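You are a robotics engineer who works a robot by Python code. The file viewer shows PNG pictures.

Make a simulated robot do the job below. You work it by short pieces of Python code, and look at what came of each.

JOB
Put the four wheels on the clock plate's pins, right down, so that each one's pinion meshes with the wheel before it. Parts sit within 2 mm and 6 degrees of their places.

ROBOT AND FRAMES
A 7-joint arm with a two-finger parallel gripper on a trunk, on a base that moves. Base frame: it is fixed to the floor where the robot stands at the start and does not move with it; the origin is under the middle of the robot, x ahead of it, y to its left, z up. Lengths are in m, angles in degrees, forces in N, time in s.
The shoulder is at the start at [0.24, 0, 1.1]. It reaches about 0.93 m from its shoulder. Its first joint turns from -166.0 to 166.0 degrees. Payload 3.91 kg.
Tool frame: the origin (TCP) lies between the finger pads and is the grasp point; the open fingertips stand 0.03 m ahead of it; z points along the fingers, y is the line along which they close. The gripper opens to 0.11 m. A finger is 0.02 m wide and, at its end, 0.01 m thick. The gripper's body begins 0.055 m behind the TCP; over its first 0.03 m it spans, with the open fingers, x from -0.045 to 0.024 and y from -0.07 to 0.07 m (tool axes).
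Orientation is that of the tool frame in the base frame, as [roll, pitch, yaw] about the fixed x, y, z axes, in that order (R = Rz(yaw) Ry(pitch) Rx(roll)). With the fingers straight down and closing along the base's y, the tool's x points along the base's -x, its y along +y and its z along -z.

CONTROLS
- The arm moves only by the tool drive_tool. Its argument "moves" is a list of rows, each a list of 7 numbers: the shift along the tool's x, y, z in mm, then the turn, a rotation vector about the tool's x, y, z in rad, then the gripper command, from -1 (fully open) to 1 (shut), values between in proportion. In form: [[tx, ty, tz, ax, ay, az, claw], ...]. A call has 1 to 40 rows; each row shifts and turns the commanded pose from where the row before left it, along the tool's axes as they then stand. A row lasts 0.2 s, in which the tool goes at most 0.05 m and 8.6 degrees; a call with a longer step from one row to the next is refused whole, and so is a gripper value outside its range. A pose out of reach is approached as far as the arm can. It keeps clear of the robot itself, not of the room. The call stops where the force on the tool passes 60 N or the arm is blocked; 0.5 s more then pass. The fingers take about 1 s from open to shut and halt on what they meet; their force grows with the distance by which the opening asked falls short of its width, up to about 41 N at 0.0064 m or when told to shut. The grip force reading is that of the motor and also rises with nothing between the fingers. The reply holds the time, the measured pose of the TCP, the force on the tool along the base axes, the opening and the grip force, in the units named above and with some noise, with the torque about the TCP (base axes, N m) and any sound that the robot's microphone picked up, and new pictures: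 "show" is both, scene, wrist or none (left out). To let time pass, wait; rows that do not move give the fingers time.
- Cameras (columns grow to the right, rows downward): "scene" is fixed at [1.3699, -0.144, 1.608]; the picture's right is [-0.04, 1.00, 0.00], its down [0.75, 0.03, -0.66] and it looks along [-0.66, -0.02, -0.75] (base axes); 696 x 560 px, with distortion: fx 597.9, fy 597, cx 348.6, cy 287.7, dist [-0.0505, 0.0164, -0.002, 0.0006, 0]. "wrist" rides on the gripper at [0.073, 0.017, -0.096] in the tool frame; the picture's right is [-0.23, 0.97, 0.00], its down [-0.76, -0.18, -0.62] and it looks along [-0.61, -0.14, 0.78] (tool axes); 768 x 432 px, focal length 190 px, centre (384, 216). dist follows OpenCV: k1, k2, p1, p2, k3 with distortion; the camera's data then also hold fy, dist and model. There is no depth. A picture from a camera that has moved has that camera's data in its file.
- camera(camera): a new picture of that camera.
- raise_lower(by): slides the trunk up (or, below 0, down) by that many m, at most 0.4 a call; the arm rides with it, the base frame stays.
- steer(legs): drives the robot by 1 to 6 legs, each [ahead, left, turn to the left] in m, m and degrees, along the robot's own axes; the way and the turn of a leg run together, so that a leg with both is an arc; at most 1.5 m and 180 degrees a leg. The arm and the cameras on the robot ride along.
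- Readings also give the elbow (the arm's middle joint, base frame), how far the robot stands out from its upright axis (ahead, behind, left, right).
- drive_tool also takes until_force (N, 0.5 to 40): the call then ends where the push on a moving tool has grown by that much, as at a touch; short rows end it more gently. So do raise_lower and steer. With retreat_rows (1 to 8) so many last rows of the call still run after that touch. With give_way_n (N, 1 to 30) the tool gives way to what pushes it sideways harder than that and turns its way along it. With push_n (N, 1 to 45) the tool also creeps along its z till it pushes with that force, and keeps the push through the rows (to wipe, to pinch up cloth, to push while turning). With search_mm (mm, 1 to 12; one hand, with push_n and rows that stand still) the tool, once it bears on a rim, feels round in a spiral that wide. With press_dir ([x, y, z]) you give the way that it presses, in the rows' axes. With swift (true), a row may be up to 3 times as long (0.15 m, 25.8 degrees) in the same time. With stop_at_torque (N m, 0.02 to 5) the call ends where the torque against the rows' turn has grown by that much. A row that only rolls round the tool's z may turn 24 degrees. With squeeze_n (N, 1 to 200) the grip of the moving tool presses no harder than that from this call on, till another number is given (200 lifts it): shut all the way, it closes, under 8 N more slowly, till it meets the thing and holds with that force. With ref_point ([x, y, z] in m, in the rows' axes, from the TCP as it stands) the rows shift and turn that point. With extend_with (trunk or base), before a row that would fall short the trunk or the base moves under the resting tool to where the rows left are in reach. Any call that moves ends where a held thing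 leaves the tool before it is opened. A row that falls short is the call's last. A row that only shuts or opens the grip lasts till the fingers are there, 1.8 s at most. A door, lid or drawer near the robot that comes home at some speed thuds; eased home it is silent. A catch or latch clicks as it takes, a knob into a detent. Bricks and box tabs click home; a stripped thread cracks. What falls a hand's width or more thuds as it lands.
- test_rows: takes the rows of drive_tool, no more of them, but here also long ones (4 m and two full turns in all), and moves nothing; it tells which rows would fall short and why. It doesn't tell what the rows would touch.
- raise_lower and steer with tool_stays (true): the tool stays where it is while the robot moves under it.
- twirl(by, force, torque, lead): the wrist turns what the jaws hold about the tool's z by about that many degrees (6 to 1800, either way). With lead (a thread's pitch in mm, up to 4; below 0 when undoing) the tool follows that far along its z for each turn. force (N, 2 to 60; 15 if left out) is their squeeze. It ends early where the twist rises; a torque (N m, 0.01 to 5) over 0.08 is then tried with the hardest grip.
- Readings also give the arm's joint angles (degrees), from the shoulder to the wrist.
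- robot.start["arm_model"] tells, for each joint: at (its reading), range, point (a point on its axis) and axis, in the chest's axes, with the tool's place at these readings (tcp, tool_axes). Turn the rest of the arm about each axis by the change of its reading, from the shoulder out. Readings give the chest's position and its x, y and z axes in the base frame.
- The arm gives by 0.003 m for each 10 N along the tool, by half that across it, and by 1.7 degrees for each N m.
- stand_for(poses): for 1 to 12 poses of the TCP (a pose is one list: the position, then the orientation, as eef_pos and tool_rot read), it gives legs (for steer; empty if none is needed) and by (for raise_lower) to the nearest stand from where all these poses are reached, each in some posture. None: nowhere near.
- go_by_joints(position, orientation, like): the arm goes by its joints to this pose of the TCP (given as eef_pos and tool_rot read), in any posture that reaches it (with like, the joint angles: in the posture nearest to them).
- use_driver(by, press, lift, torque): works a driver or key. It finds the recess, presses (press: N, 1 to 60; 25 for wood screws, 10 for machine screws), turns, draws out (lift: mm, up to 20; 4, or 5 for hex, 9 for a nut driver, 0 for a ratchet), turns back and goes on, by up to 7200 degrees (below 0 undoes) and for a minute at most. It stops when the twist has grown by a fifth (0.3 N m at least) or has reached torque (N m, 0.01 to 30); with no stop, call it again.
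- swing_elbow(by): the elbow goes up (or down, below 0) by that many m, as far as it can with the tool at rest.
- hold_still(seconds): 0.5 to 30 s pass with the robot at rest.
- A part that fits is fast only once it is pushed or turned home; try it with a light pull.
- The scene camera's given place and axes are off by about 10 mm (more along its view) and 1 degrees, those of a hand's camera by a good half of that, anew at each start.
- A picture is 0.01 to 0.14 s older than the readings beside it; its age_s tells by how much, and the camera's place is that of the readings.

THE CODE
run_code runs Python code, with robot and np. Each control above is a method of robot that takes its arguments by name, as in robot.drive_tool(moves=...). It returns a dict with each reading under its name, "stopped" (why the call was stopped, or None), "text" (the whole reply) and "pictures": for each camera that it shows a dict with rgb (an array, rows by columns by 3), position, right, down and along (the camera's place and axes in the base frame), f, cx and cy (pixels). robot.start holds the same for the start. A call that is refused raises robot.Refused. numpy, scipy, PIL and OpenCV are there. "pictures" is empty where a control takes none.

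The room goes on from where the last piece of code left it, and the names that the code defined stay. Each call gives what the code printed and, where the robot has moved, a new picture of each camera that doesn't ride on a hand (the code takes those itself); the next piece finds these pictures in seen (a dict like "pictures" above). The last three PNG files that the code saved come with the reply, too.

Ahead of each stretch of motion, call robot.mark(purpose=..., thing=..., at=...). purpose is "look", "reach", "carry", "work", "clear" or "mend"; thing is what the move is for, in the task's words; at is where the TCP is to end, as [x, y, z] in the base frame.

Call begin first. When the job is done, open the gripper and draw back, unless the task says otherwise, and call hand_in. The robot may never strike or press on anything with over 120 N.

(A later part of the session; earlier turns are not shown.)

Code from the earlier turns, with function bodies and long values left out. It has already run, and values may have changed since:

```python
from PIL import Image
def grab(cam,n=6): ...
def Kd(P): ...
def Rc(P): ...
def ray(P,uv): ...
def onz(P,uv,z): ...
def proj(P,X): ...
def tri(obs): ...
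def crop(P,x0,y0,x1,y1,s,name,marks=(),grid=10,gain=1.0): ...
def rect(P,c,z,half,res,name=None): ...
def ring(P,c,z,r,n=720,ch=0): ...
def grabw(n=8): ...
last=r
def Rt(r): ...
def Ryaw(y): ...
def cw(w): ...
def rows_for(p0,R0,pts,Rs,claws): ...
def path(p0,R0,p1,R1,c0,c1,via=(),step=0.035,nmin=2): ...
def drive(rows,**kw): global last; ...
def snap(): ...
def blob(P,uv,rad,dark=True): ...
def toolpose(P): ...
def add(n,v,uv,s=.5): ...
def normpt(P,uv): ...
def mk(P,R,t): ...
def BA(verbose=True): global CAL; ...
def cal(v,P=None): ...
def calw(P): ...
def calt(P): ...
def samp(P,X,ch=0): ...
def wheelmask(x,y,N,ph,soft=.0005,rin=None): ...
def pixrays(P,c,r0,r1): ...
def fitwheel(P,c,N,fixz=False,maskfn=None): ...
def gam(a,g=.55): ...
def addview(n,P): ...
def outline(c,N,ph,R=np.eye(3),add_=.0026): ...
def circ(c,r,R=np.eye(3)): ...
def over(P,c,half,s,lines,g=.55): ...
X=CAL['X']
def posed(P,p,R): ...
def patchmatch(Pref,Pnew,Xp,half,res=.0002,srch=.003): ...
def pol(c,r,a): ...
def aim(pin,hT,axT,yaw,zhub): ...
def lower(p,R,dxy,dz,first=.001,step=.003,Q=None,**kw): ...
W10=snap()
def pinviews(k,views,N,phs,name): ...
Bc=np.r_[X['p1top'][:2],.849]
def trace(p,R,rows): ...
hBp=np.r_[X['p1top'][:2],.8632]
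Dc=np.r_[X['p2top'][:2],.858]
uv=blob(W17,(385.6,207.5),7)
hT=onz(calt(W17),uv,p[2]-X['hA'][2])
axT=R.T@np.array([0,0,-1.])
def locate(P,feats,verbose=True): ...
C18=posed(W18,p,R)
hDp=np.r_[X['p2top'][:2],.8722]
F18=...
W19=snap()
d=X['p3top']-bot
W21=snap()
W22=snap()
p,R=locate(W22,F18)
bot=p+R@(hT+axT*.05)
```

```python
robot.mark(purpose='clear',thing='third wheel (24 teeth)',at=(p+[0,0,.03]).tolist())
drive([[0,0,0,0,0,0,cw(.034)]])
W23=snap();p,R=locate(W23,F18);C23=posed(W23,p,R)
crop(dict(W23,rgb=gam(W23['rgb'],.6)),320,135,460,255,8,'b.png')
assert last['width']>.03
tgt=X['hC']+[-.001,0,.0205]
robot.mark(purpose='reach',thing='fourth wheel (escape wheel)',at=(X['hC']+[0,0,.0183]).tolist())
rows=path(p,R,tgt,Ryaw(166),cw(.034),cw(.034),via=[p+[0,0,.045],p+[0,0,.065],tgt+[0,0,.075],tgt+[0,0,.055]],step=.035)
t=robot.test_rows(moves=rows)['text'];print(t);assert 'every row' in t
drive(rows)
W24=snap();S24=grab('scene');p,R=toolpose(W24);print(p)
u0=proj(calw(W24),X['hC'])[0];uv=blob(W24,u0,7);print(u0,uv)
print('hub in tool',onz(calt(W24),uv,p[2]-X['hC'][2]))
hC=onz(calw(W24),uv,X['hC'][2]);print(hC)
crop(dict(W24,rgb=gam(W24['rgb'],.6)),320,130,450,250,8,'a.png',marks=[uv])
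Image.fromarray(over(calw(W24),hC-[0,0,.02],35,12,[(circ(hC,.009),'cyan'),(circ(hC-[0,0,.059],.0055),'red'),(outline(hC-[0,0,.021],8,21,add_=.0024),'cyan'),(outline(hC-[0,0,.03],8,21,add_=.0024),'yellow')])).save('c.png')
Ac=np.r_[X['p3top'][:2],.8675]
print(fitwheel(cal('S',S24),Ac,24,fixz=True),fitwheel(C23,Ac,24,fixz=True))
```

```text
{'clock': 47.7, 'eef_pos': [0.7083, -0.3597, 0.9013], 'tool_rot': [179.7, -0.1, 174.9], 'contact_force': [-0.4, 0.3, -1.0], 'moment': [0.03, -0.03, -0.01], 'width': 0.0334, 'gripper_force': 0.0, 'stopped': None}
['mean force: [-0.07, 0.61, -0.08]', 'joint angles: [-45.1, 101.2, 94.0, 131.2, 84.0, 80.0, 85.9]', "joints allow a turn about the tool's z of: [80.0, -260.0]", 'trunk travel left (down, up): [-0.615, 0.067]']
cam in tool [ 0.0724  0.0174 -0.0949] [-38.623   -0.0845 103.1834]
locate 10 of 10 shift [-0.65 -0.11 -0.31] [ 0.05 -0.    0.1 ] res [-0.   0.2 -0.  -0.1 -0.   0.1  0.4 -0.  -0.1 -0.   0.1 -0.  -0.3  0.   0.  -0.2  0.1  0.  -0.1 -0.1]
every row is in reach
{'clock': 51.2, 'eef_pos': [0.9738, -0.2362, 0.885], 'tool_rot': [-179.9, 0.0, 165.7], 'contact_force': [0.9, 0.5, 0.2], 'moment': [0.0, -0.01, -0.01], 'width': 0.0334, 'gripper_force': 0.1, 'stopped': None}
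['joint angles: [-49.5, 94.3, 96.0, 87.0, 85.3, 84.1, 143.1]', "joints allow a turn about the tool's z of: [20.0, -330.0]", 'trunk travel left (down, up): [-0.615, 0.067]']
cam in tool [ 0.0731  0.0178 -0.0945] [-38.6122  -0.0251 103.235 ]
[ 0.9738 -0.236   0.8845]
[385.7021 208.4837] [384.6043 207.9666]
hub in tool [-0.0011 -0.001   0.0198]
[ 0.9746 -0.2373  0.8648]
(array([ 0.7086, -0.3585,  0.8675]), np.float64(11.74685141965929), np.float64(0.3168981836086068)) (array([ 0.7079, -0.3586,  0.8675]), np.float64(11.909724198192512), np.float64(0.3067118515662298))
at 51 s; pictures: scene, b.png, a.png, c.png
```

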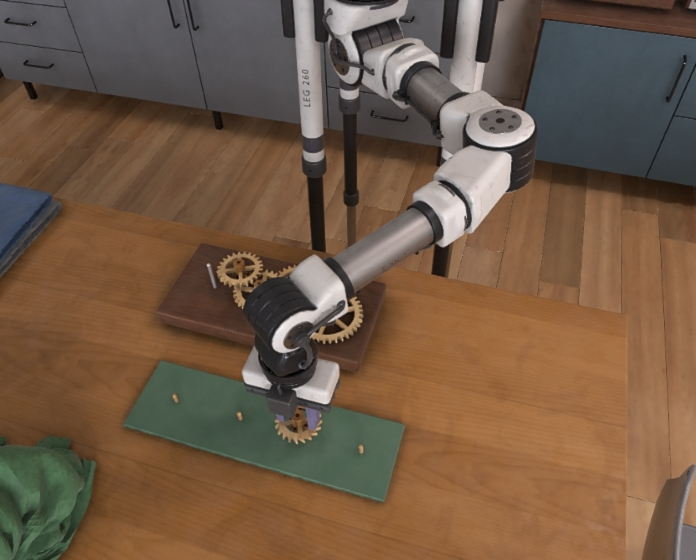

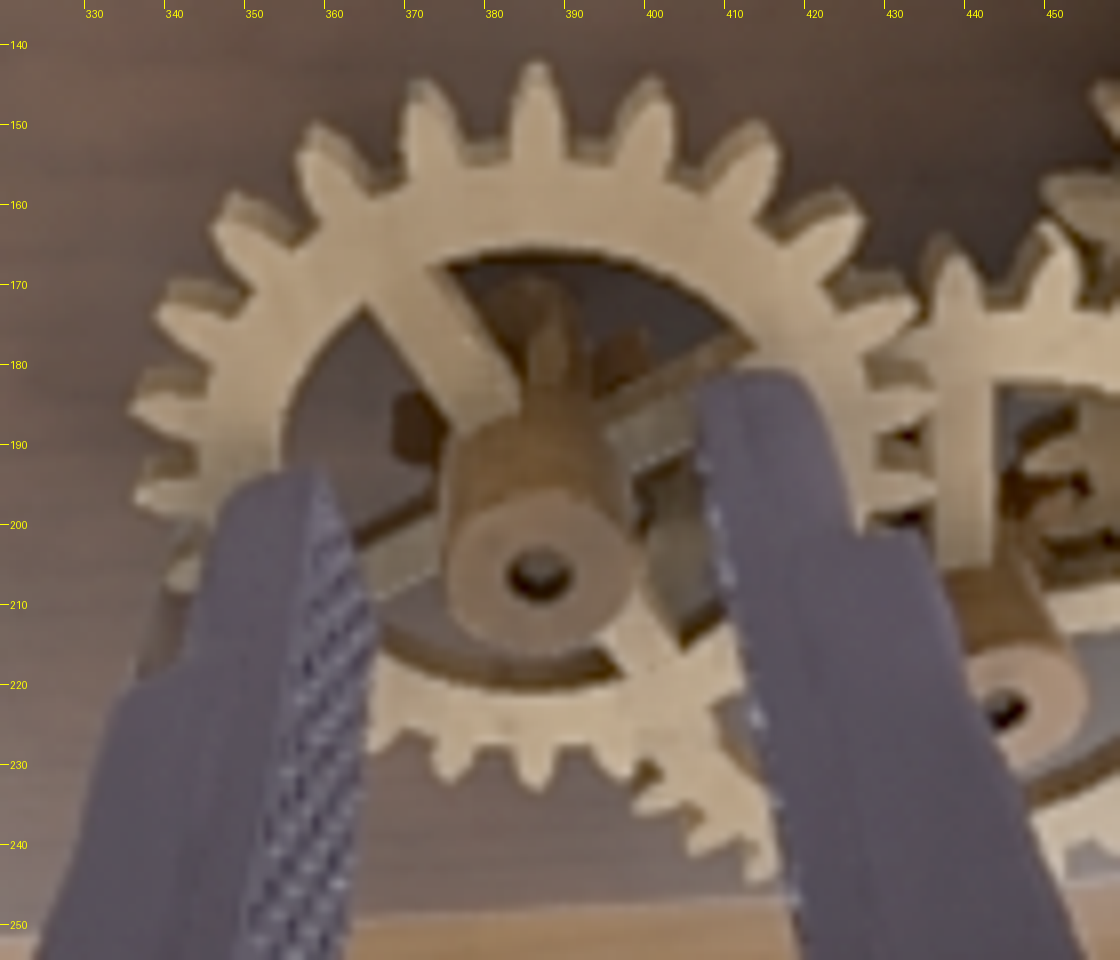

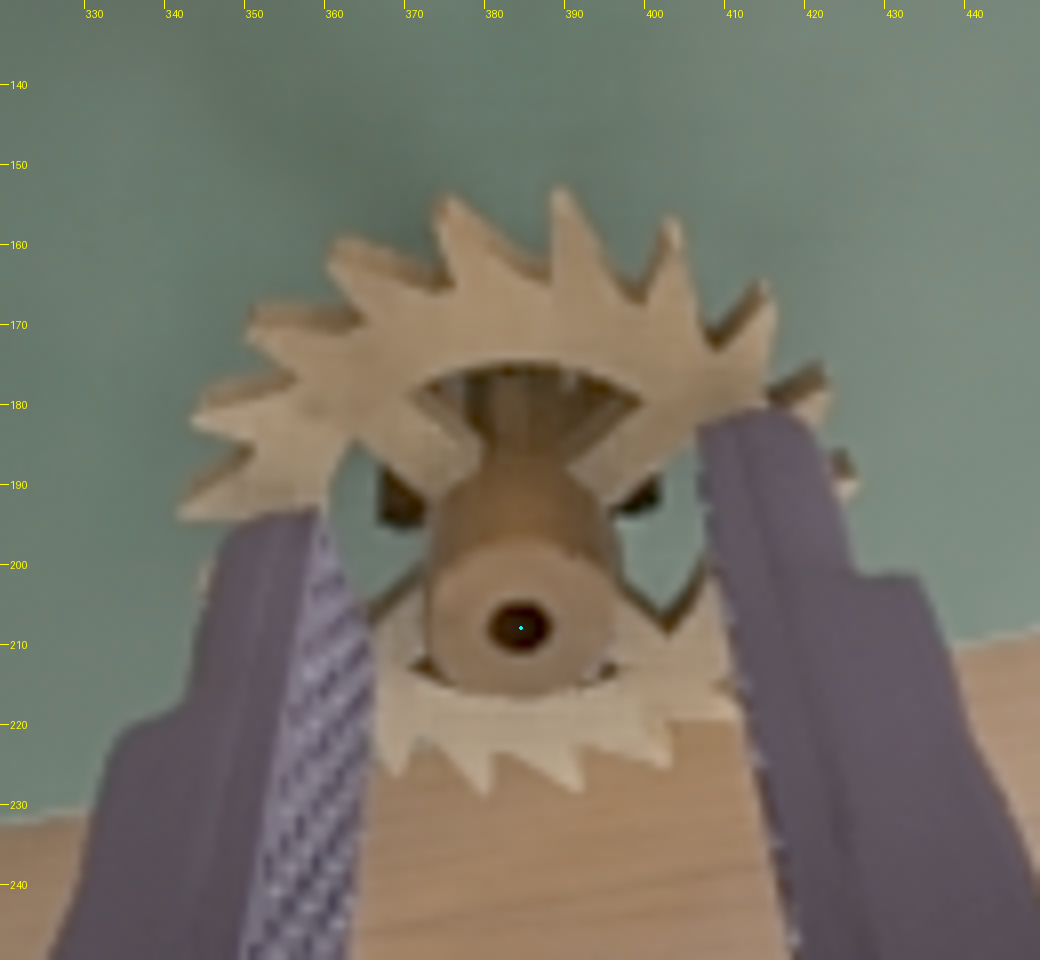

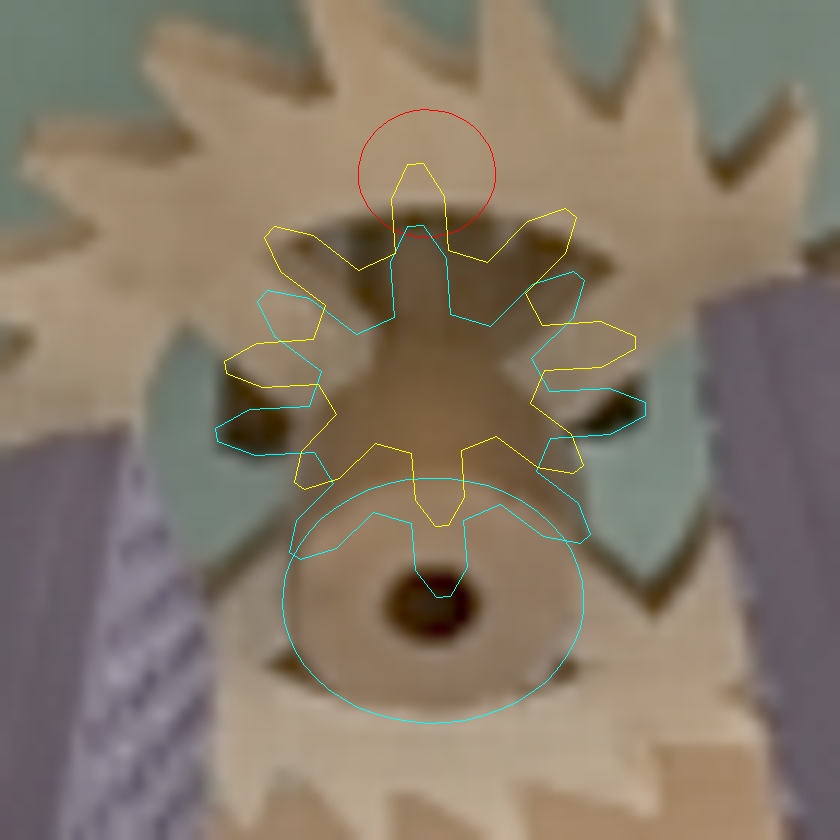

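```python
def escphase(P,c,yaw):
    a=np.radians(yaw-12+np.linspace(-54,54,432,endpoint=False));v=np.mean([samp(P,c+r*np.stack([np.cos(a),np.sin(a),0*a],1)) for r in (.027,.028,.029,.03)],0)
    v=np.clip((v/np.percentile(v,90)-.5)/.4,0,1)
    return np.degrees(np.angle(((v-v.mean())*np.exp(20j*a)).sum()))/20%18
e0=escphase(calw(W24),hC-[0,0,.0142],165.7)
drive([[-0.9,-0.9,1.5,0,0,0,cw(.028)],[0,0,0,0,0,0,1]],squeeze_n=32)
W25=snap();p,R=toolpose(W25);print(p)
uv=blob(W25,(385.6,207.5),7);print(uv)
hT=onz(calt(W25),uv,p[2]-X['hC'][2]);axT=R.T@np.array([0,0,-1.]);print('hub in tool',hT,axT)
e1=escphase(calw(W25),p+R@(hT+axT*.0142),165.7);print(e0,e1)
assert .015<last['width']<.019 and np.hypot(*hT[:2])<.002
yw=165.7+18.2-((e1-e0+9)%18-9)
q,Q=aim(X['p4top'],hT,axT,yw,X['p4top'][2]+.059+.008)
robot.mark(purpose='carry',thing='fourth wheel (escape wheel)',at=[float(q[0]),float(q[1]),0.9095])
rows=path(p,R,q,Q,1,1,via=[p+[0,0,.05],p+[0,0,.085],p+[0,0,.115],q+[0,0,.04]],step=.032)
t=robot.test_rows(moves=rows)['text'];print(t);assert 'every row' in t
drive(rows)
W26=snap();S26=grab('scene')
p,R=locate(W26,F18);print(p,blob(W26,uv,7))
bot=p+R@(hT+axT*.059);print('pin-bottom',X['p4top']-bot,'axis',R@axT)
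C26=posed(W26,p,R);hAp=np.r_[X['p3top'][:2],.8815]
print('esc',escphase(C26,p+R@(hT+axT*.0142),yw))
Image.fromarray(over(C26,bot,80,8,[(circ(np.r_[X['p4top'][:2],.8313],.003),'cyan'),(circ(X['p4top'],.003),'cyan'),(circ(hDp,.009),'cyan'),(circ(hAp,.009),'cyan'),(circ(bot,.0055),'red')],g=.6)).save('a.png')
Image.fromarray(over(cal('S',S26),bot,50,10,[(circ(p+R@hT,.009),'cyan'),(circ(bot,.0055),'cyan'),(circ(hAp,.009),'cyan')],g=.7)).save('b.png')
```

```text
{'clock': 52.4, 'eef_pos': [0.9753, -0.2368, 0.8843], 'tool_rot': [-179.9, 0.0, 165.7], 'contact_force': [0.0, 0.1, 0.4], 'moment': [0.0, 0.0, 0.02], 'width': 0.0169, 'gripper_force': 28.9, 'stopped': None}
['joint angles: [-49.2, 94.2, 96.1, 86.8, 85.4, 84.0, 143.0]', "joints allow a turn about the tool's z of: [20.0, -330.0]", 'trunk travel left (down, up): [-0.615, 0.067]']
cam in tool [ 0.0738  0.0151 -0.0944] [-38.5516   0.1006 103.1677]
[ 0.9747 -0.2378  0.8838]
[385.4767 207.7843]
hub in tool [-0.0006 -0.0003  0.019 ] [-0.      0.0008  1.    ]
15.413353238546897 15.512842844340817
every row is in reach
{'clock': 56.4, 'eef_pos': [0.7201, -0.4054, 0.9733], 'tool_rot': [-179.6, -0.1, -176.3], 'contact_force': [-0.1, 0.1, -0.7], 'moment': [-0.01, -0.01, -0.02], 'width': 0.0169, 'gripper_force': 28.4, 'stopped': None}
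['joint angles: [-39.1, 107.6, 86.7, 123.1, 73.4, 82.7, 78.7]', "joints allow a turn about the tool's z of: [90.0, -250.0]", 'trunk travel left (down, up): [-0.615, 0.067]']
cam in tool [ 0.0721  0.0173 -0.0942] [-38.5702  -0.0069 103.1684]
locate 9 of 10 shift [-0.56  0.18 -1.75] [ 0.07 -0.12 -0.06] res [ 0.3  0.1  0.2  0.3  0.5 -0.4 -0.  -0.3 -0.1 -0.1 -0.9  0.2 -0.1  0.3 -0.   0.  -0.1 -0.1]
[ 0.72   -0.4052  0.9709] [385.3796 207.7908]
pin-bottom [-0.0008  0.0005 -0.0063] axis [ 0.0007 -0.0051 -1.    ]
esc 15.111656517311111
at 56 s; pictures: scene, a.png, b.png
```

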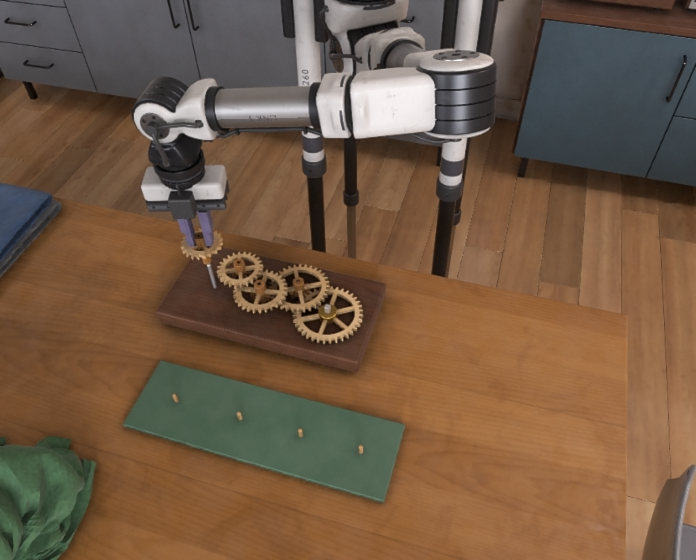

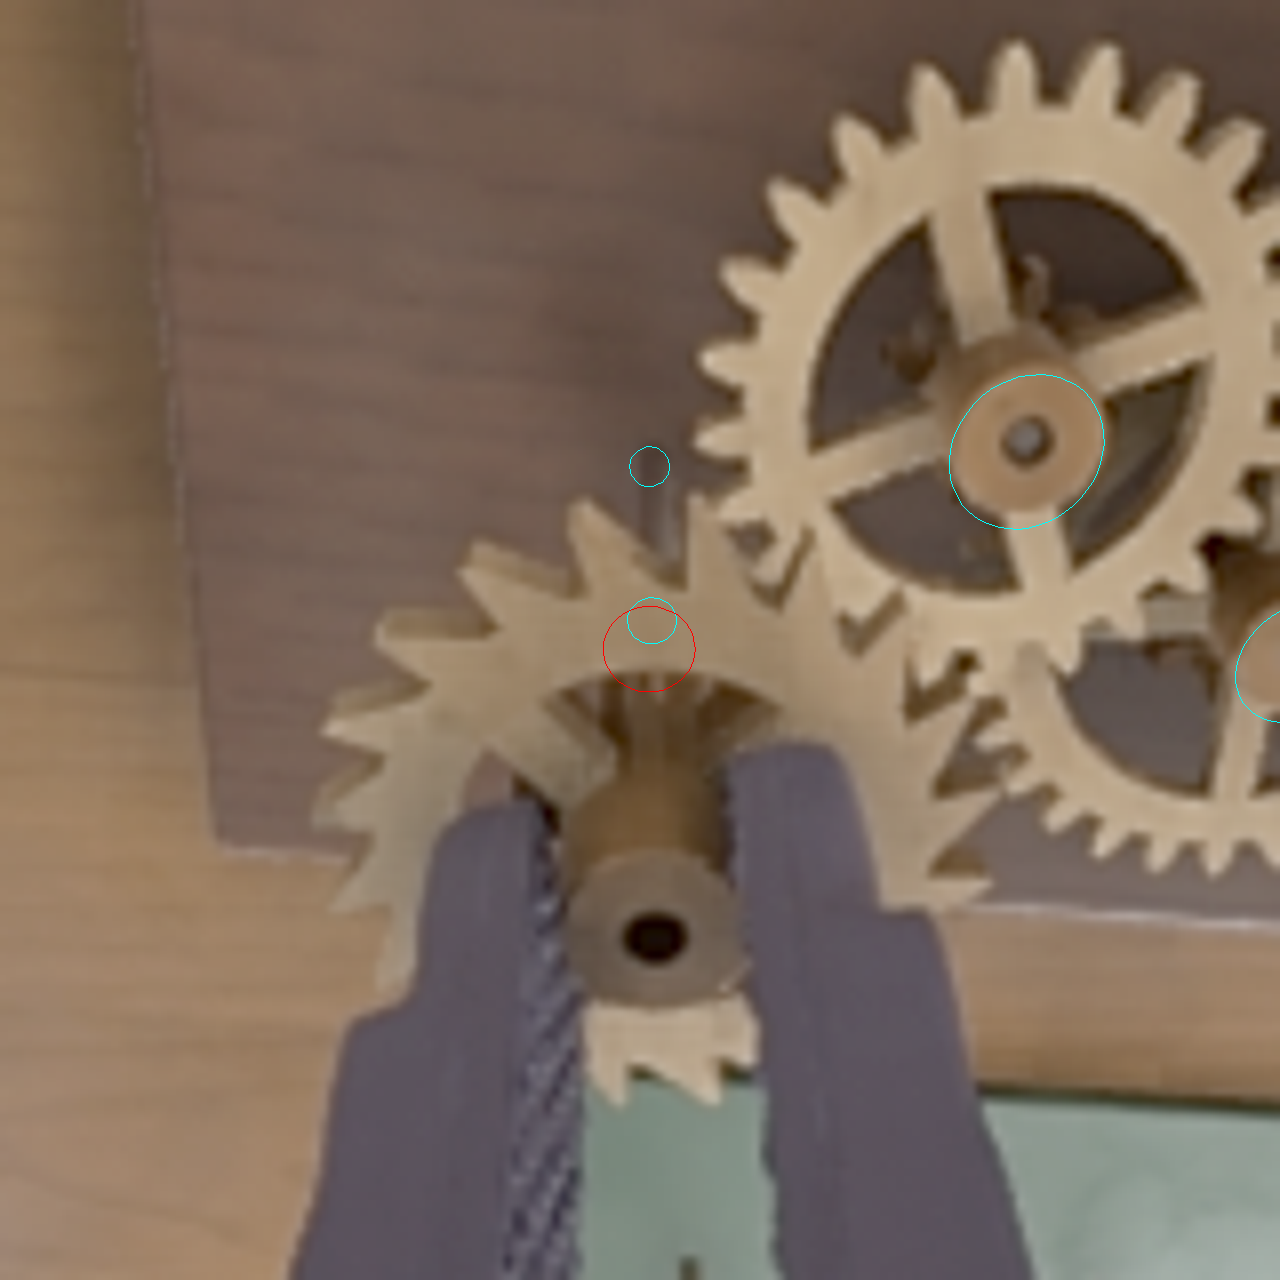

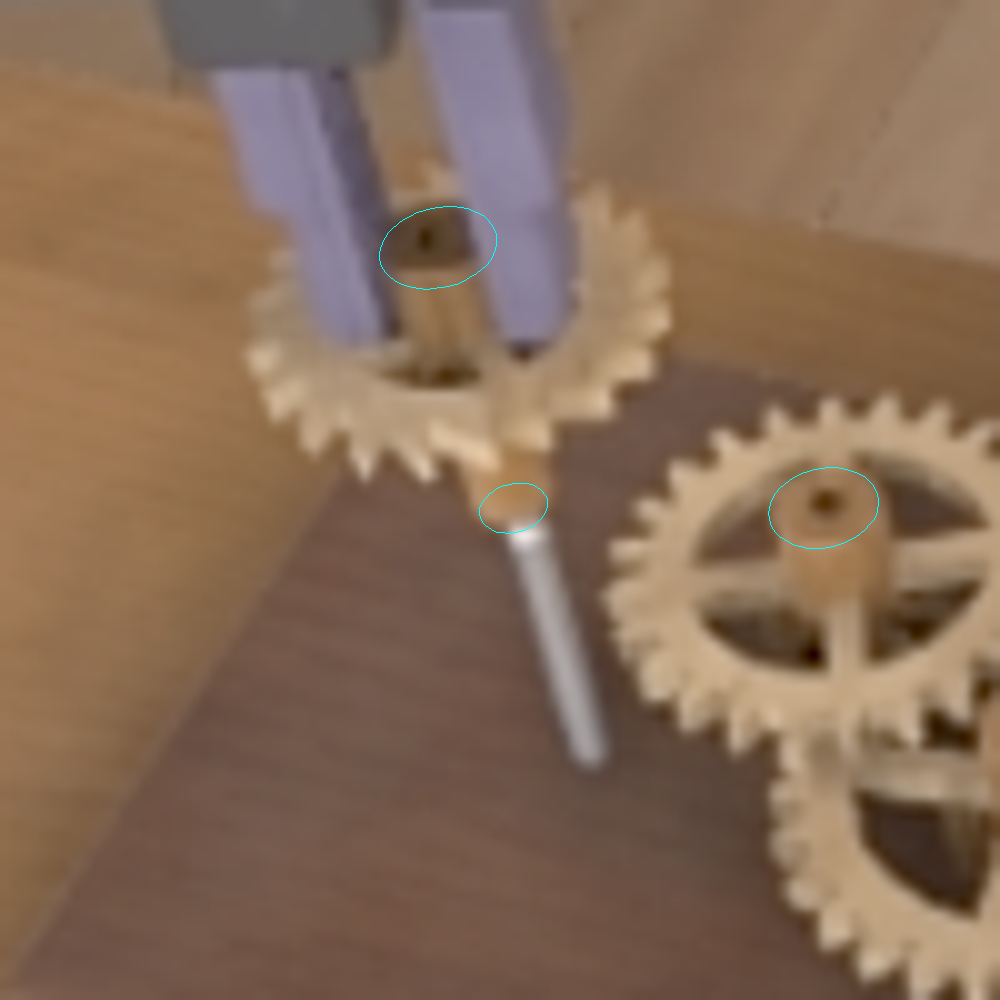

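```python
G=dict(W26,rgb=gam(W26['rgb'],.6))
mk_=proj(C26,np.array([X['gtop'],hBp,hDp,hAp,X['cNL'],X['cFL'],X['cFR']]));print(mk_)
crop(G,290,50,690,240,4,'a.png',marks=mk_,grid=20)
a=W26['rgb'][130:190,355:415].astype(float);a=(a-[25,15,12])*3.2
G=dict(W26,rgb=W26['rgb'].copy());G['rgb'][130:190,355:415]=np.clip(a,0,255)
crop(G,355,130,415,190,14,'b.png')
crop(dict(S26,rgb=gam(S26['rgb'],.7)),185,225,255,295,15,'c.png')
```

```text
[[556.7967 175.9674]
 [525.6079 145.592 ]
 [466.4951 173.3529]
 [431.7802 147.2862]
 [330.5364 196.5148]
 [316.6996  42.1094]
 [666.4129  84.3493]]
at 56 s; pictures: a.png, b.png, c.png
```

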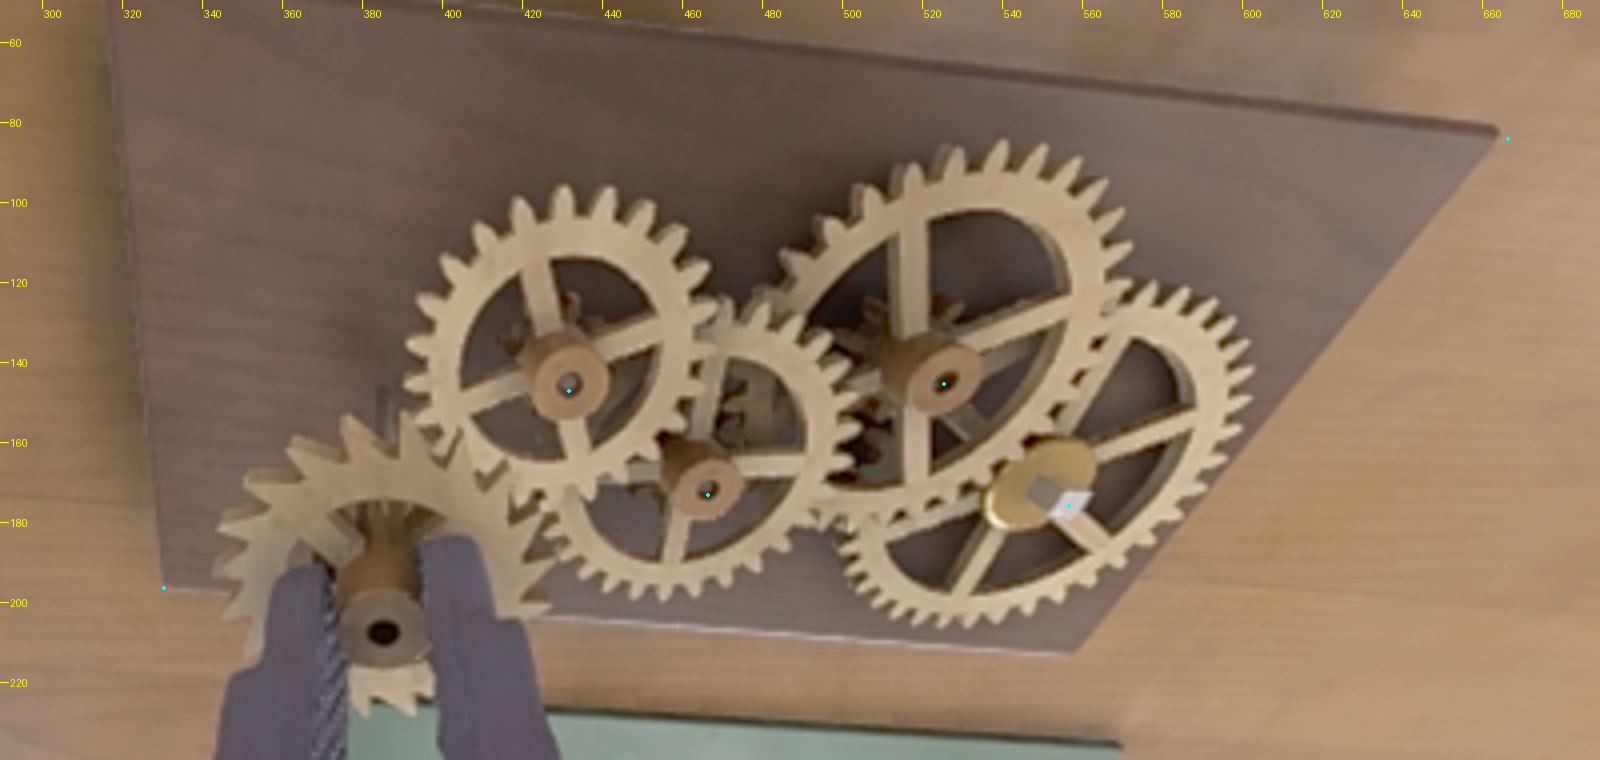

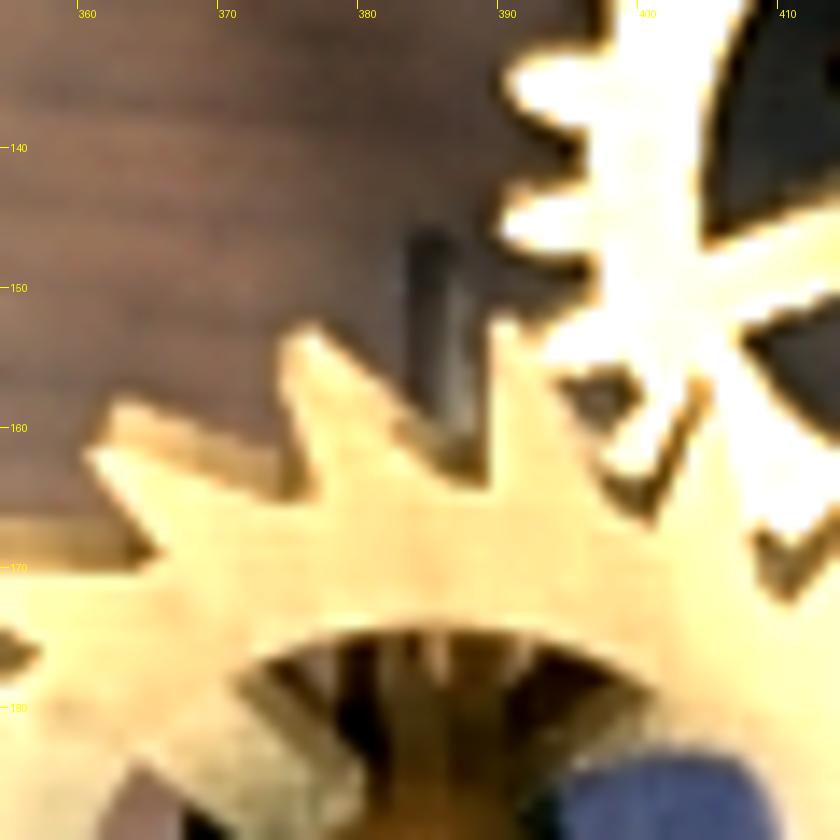

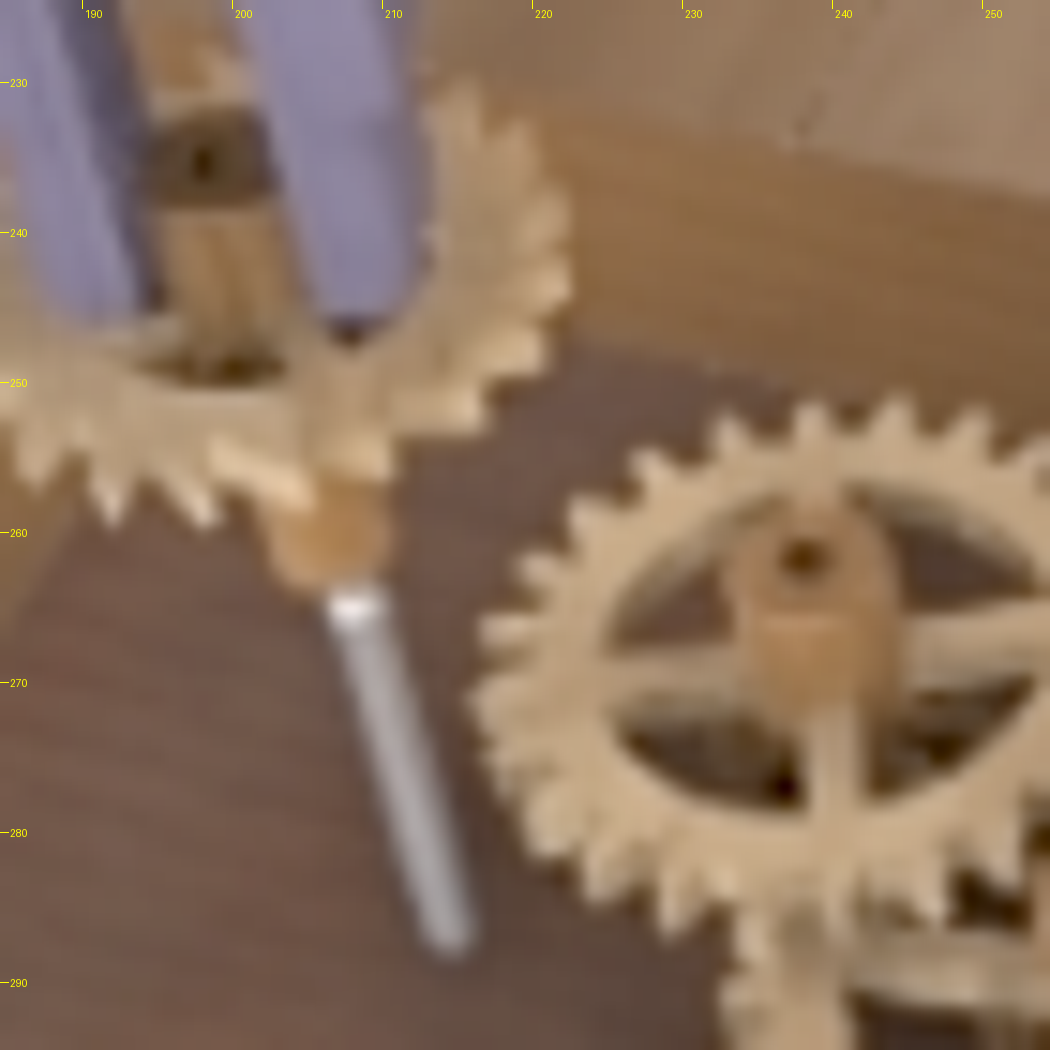

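```python
CS=cal('S');CS26=cal('S',S26)
for k in ('cNL','cFR','gtop'):
    print(k,patchmatch(CS,CS26,X[k],.012)[0]-proj(CS,X[k])[0])
for nm,Cw in (('located',C26),('raw',calw(W26))):
    h=tri([(CS,(198.1,235.3)),(Cw,(385.4,207.8))]);b=tri([(CS,(214.5,286.8)),(Cw,(385.8,148.2))]);a=tri([(CS,(238.1,261.7)),(Cw,(431.8,145.4))])
    print(nm,'hub',h,'\n base',b,'\n A',a)
    print(' pin-bottom',b[0]-(h[0]+R@axT*.059), 'stem bottom px',proj(CS,h[0]+R@axT*.059), 'top px',proj(CS,b[0]+[0,0,.0553]))
print(fitwheel(C26,Ac,24,fixz=True,maskfn=lambda U,Vv:(Vv<150)|(U>428)),fitwheel(CS26,Ac,24,fixz=True))
```

```text
cNL [-0.25    0.0953]
cFR [0.0123 0.0432]
gtop [0.1333 0.0813]
located hub (array([ 0.7199, -0.4064,  0.9533]), [array([0.6, 0. ]), array([-1.2,  0.5])]) 
 base (array([ 0.7197, -0.4048,  0.8309]), [array([ 0.5, -0. ]), array([-0.7,  0.3])]) 
 A (array([ 0.7075, -0.3588,  0.8812]), [array([ 0., -0.]), array([-0.,  0.])])
 pin-bottom [-0.0003  0.0019 -0.0633] stem bottom px [[206.2819 261.4329]] top px [[208.4716 264.6814]]
raw hub (array([ 0.7209, -0.4064,  0.9542]), [array([0.4, 0. ]), array([-0.7,  0.3])]) 
 base (array([ 0.7202, -0.4049,  0.8315]), [array([ 0.3, -0. ]), array([-0.4,  0.2])]) 
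 A (array([ 0.7081, -0.3588,  0.8818]), [array([-0.1,  0. ]), array([ 0.1, -0.1])])
 pin-bottom [-0.0007  0.0017 -0.0637] stem bottom px [[206.0763 261.4585]] top px [[208.2748 264.6807]]
(array([ 0.7078, -0.3586,  0.8675]), np.float64(11.744907743224193), np.float64(0.2495063083993872)) (array([ 0.7089, -0.3585,  0.8675]), np.float64(11.702500684690273), np.float64(0.3365779341563172))
at 56 s; pictures: none, as the robot has not moved
```

```python
p,R=toolpose(W26);C26=posed(W26,p,R)
P4=onz(C26,(385.8,148.2),.8317);hA4=onz(C26,(431.8,145.4),.882);Ac=hA4-[0,0,.0142]
bot=p+R@(hT+axT*.059);d=P4-bot;print(d)
F26=[(C26,hA4,.008),(C26,onz(C26,(466.5,171.5),.873),.008),(C26,onz(C26,(556.8,175.6),.8575),.005),(C26,onz(C26,(330.5,196.5),.8317),.012),(C26,onz(C26,(316.7,42.1),.8317),.012)]+[(C26,pol(Ac,.03,a),.009) for a in (130,180,230)]
drive(rows_for(p,R,[p+[d[0]*.7,d[1]*.7,-.001],p+[d[0],d[1],-.004]],[R,R],[1,1]))
W27=snap();p,R=locate(W27,F26)
bot=p+R@(hT+axT*.059);d=P4-bot;print('pin-bottom',d+[0,0,.0553],'axis',R@axT)
if np.hypot(*d[:2])<.0012:
    lower(p,R,d[:2]*.8,bot[2]-.8317+.004,first=.0005,until_force=8)
    W28=snap();p,R=locate(W28,F26);S28=grab('scene')
    bot=p+R@(hT+axT*.059);print('pinbase-bottom',P4-bot,'axis',R@axT,blob(W28,uv,7))
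    crop(W28,290,70,560,270,5,'a.png',gain=1.4)
```

```text
[-0.001   0.0018 -0.063 ]
{'clock': 57.1, 'eef_pos': [0.7197, -0.4036, 0.9693], 'tool_rot': [-179.6, 0.0, -176.4], 'contact_force': [-1.0, -0.2, 0.1], 'moment': [-0.03, 0.04, 0.01], 'width': 0.0169, 'gripper_force': 28.7, 'stopped': None}
['joint angles: [-39.5, 107.4, 87.1, 123.5, 73.9, 82.4, 78.7]', "joints allow a turn about the tool's z of: [90.0, -250.0]", 'trunk travel left (down, up): [-0.615, 0.067]']
cam in tool [ 0.0712  0.0171 -0.0949] [-38.5261   0.0644 103.1432]
locate 8 of 8 shift [-0.37  0.55 -0.07] [-0.02  0.05  0.03] res [ 0.1 -0.  -0.   0.1 -0.  -0.1  0.  -0.  -0.  -0.  -0.1  0.   0.   0.1 -0.1 -0. ]
pin-bottom [-0.0007 -0.0006 -0.0039] axis [-0.0008 -0.0058 -1.    ]
{'clock': 61.7, 'eef_pos': [0.719, -0.4046, 0.909], 'tool_rot': [-179.8, 0.0, -175.8], 'contact_force': [1.8, -1.9, 4.8], 'moment': [-0.06, -0.06, -0.02], 'width': 0.0169, 'gripper_force': 28.7, 'stopped': None}
['joint angles: [-37.6, 103.7, 95.0, 124.7, 81.5, 78.1, 76.0]', "joints allow a turn about the tool's z of: [90.0, -250.0]", 'trunk travel left (down, up): [-0.615, 0.067]']
cam in tool [ 0.0732  0.0169 -0.095 ] [-38.7113  -0.0195 103.2358]
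locate 8 of 8 shift [0.56 0.23 0.9 ] [0.   0.07 0.01] res [ 0.1 -0.   0.1 -0.   0.1 -0.2 -0.2 -0.1  0.1 -0.1 -0.1  0.   0.1  0.1 -0.1  0.3]
pinbase-bottom [-0.0001  0.0008  0.    ] axis [ 0.    -0.003 -1.   ] [385.6221 208.0325]
at 62 s; pictures: scene, a.png
```

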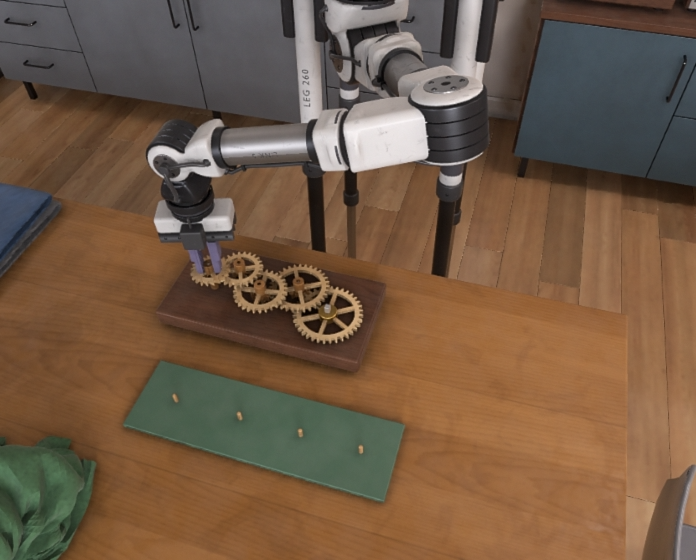

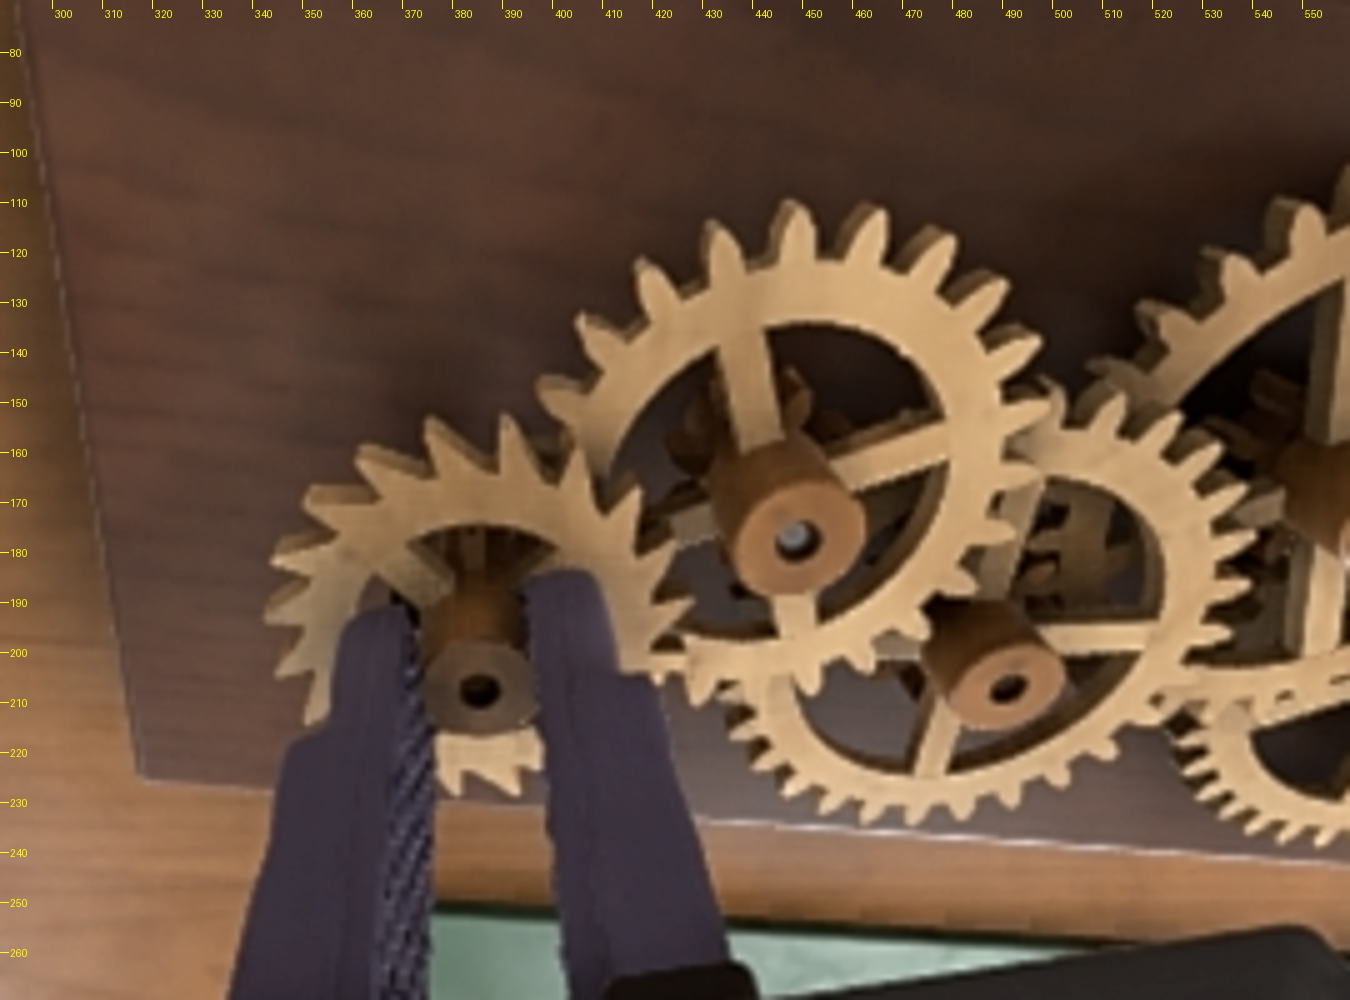

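```python
tgt=p+[-.02,0,.11]
robot.mark(purpose='clear',thing='fourth wheel (escape wheel)',at=tgt.tolist())
drive([[0,0,0,0,0,0,cw(.036)]])
W29=snap();p,R=locate(W29,F26);C29=posed(W29,p,R)
assert last['width']>.03
drive(path(p,R,tgt,R,cw(.036),cw(.08),via=[p+[0,0,.05],p+[0,0,.08]],step=.03))
W30=snap();S30=grab('scene',10);p,R=locate(W30,F26);C30=posed(W30,p,R)
crop(dict(S30,rgb=gam(S30['rgb'],.75)),180,240,370,350,7,'a.png')
crop(dict(W30,rgb=gam(W30['rgb'],.65)),330,90,580,220,6,'b.png')
crop(dict(W29,rgb=gam(W29['rgb'],.6)),330,130,470,250,8,'c.png')
```

```text
{'clock': 62.9, 'eef_pos': [0.7191, -0.4046, 0.909], 'tool_rot': [-179.9, -0.1, -175.8], 'contact_force': [1.6, -0.5, 0.3], 'moment': [0.0, 0.0, 0.02], 'width': 0.036, 'gripper_force': 0.0, 'stopped': None}
['mean force: [0.16, -0.3, 0.24]', 'joint angles: [-37.5, 103.7, 95.0, 124.6, 81.4, 78.1, 76.1]', "joints allow a turn about the tool's z of: [90.0, -250.0]", 'trunk travel left (down, up): [-0.615, 0.067]']
cam in tool [ 0.0733  0.0168 -0.0949] [-38.7043  -0.0213 103.2515]
locate 8 of 8 shift [0.58 0.21 0.76] [0.03 0.09 0.04] res [-0.   0.   0.1 -0.   0.  -0.1  0.3  0.   0.  -0.2 -0.1  0.   0.1  0.1 -0.1  0.1]
{'clock': 64.6, 'eef_pos': [0.6989, -0.4028, 1.0154], 'tool_rot': [-179.8, 0.0, -176.5], 'contact_force': [-0.1, 0.1, -0.4], 'moment': [-0.02, -0.02, -0.01], 'width': 0.08, 'gripper_force': 0.0, 'stopped': None}
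['joint angles: [-39.3, 107.1, 78.9, 124.5, 69.8, 89.0, 75.5]', "joints allow a turn about the tool's z of: [100.0, -250.0]", 'trunk travel left (down, up): [-0.615, 0.067]']
cam in tool [ 0.0728  0.0162 -0.095 ] [-38.5472   0.0168 103.0252]
locate 7 of 8 shift [-0.24  0.2  -0.46] [ 0.04 -0.02  0.12] res [ 0.1  0.   0.1  0.   0.  -0.1 -0.   0.2  0.  -0.1 -0.  -0.1 -0.1 -0. ]
at 65 s; pictures: scene, a.png, b.png, c.png
```

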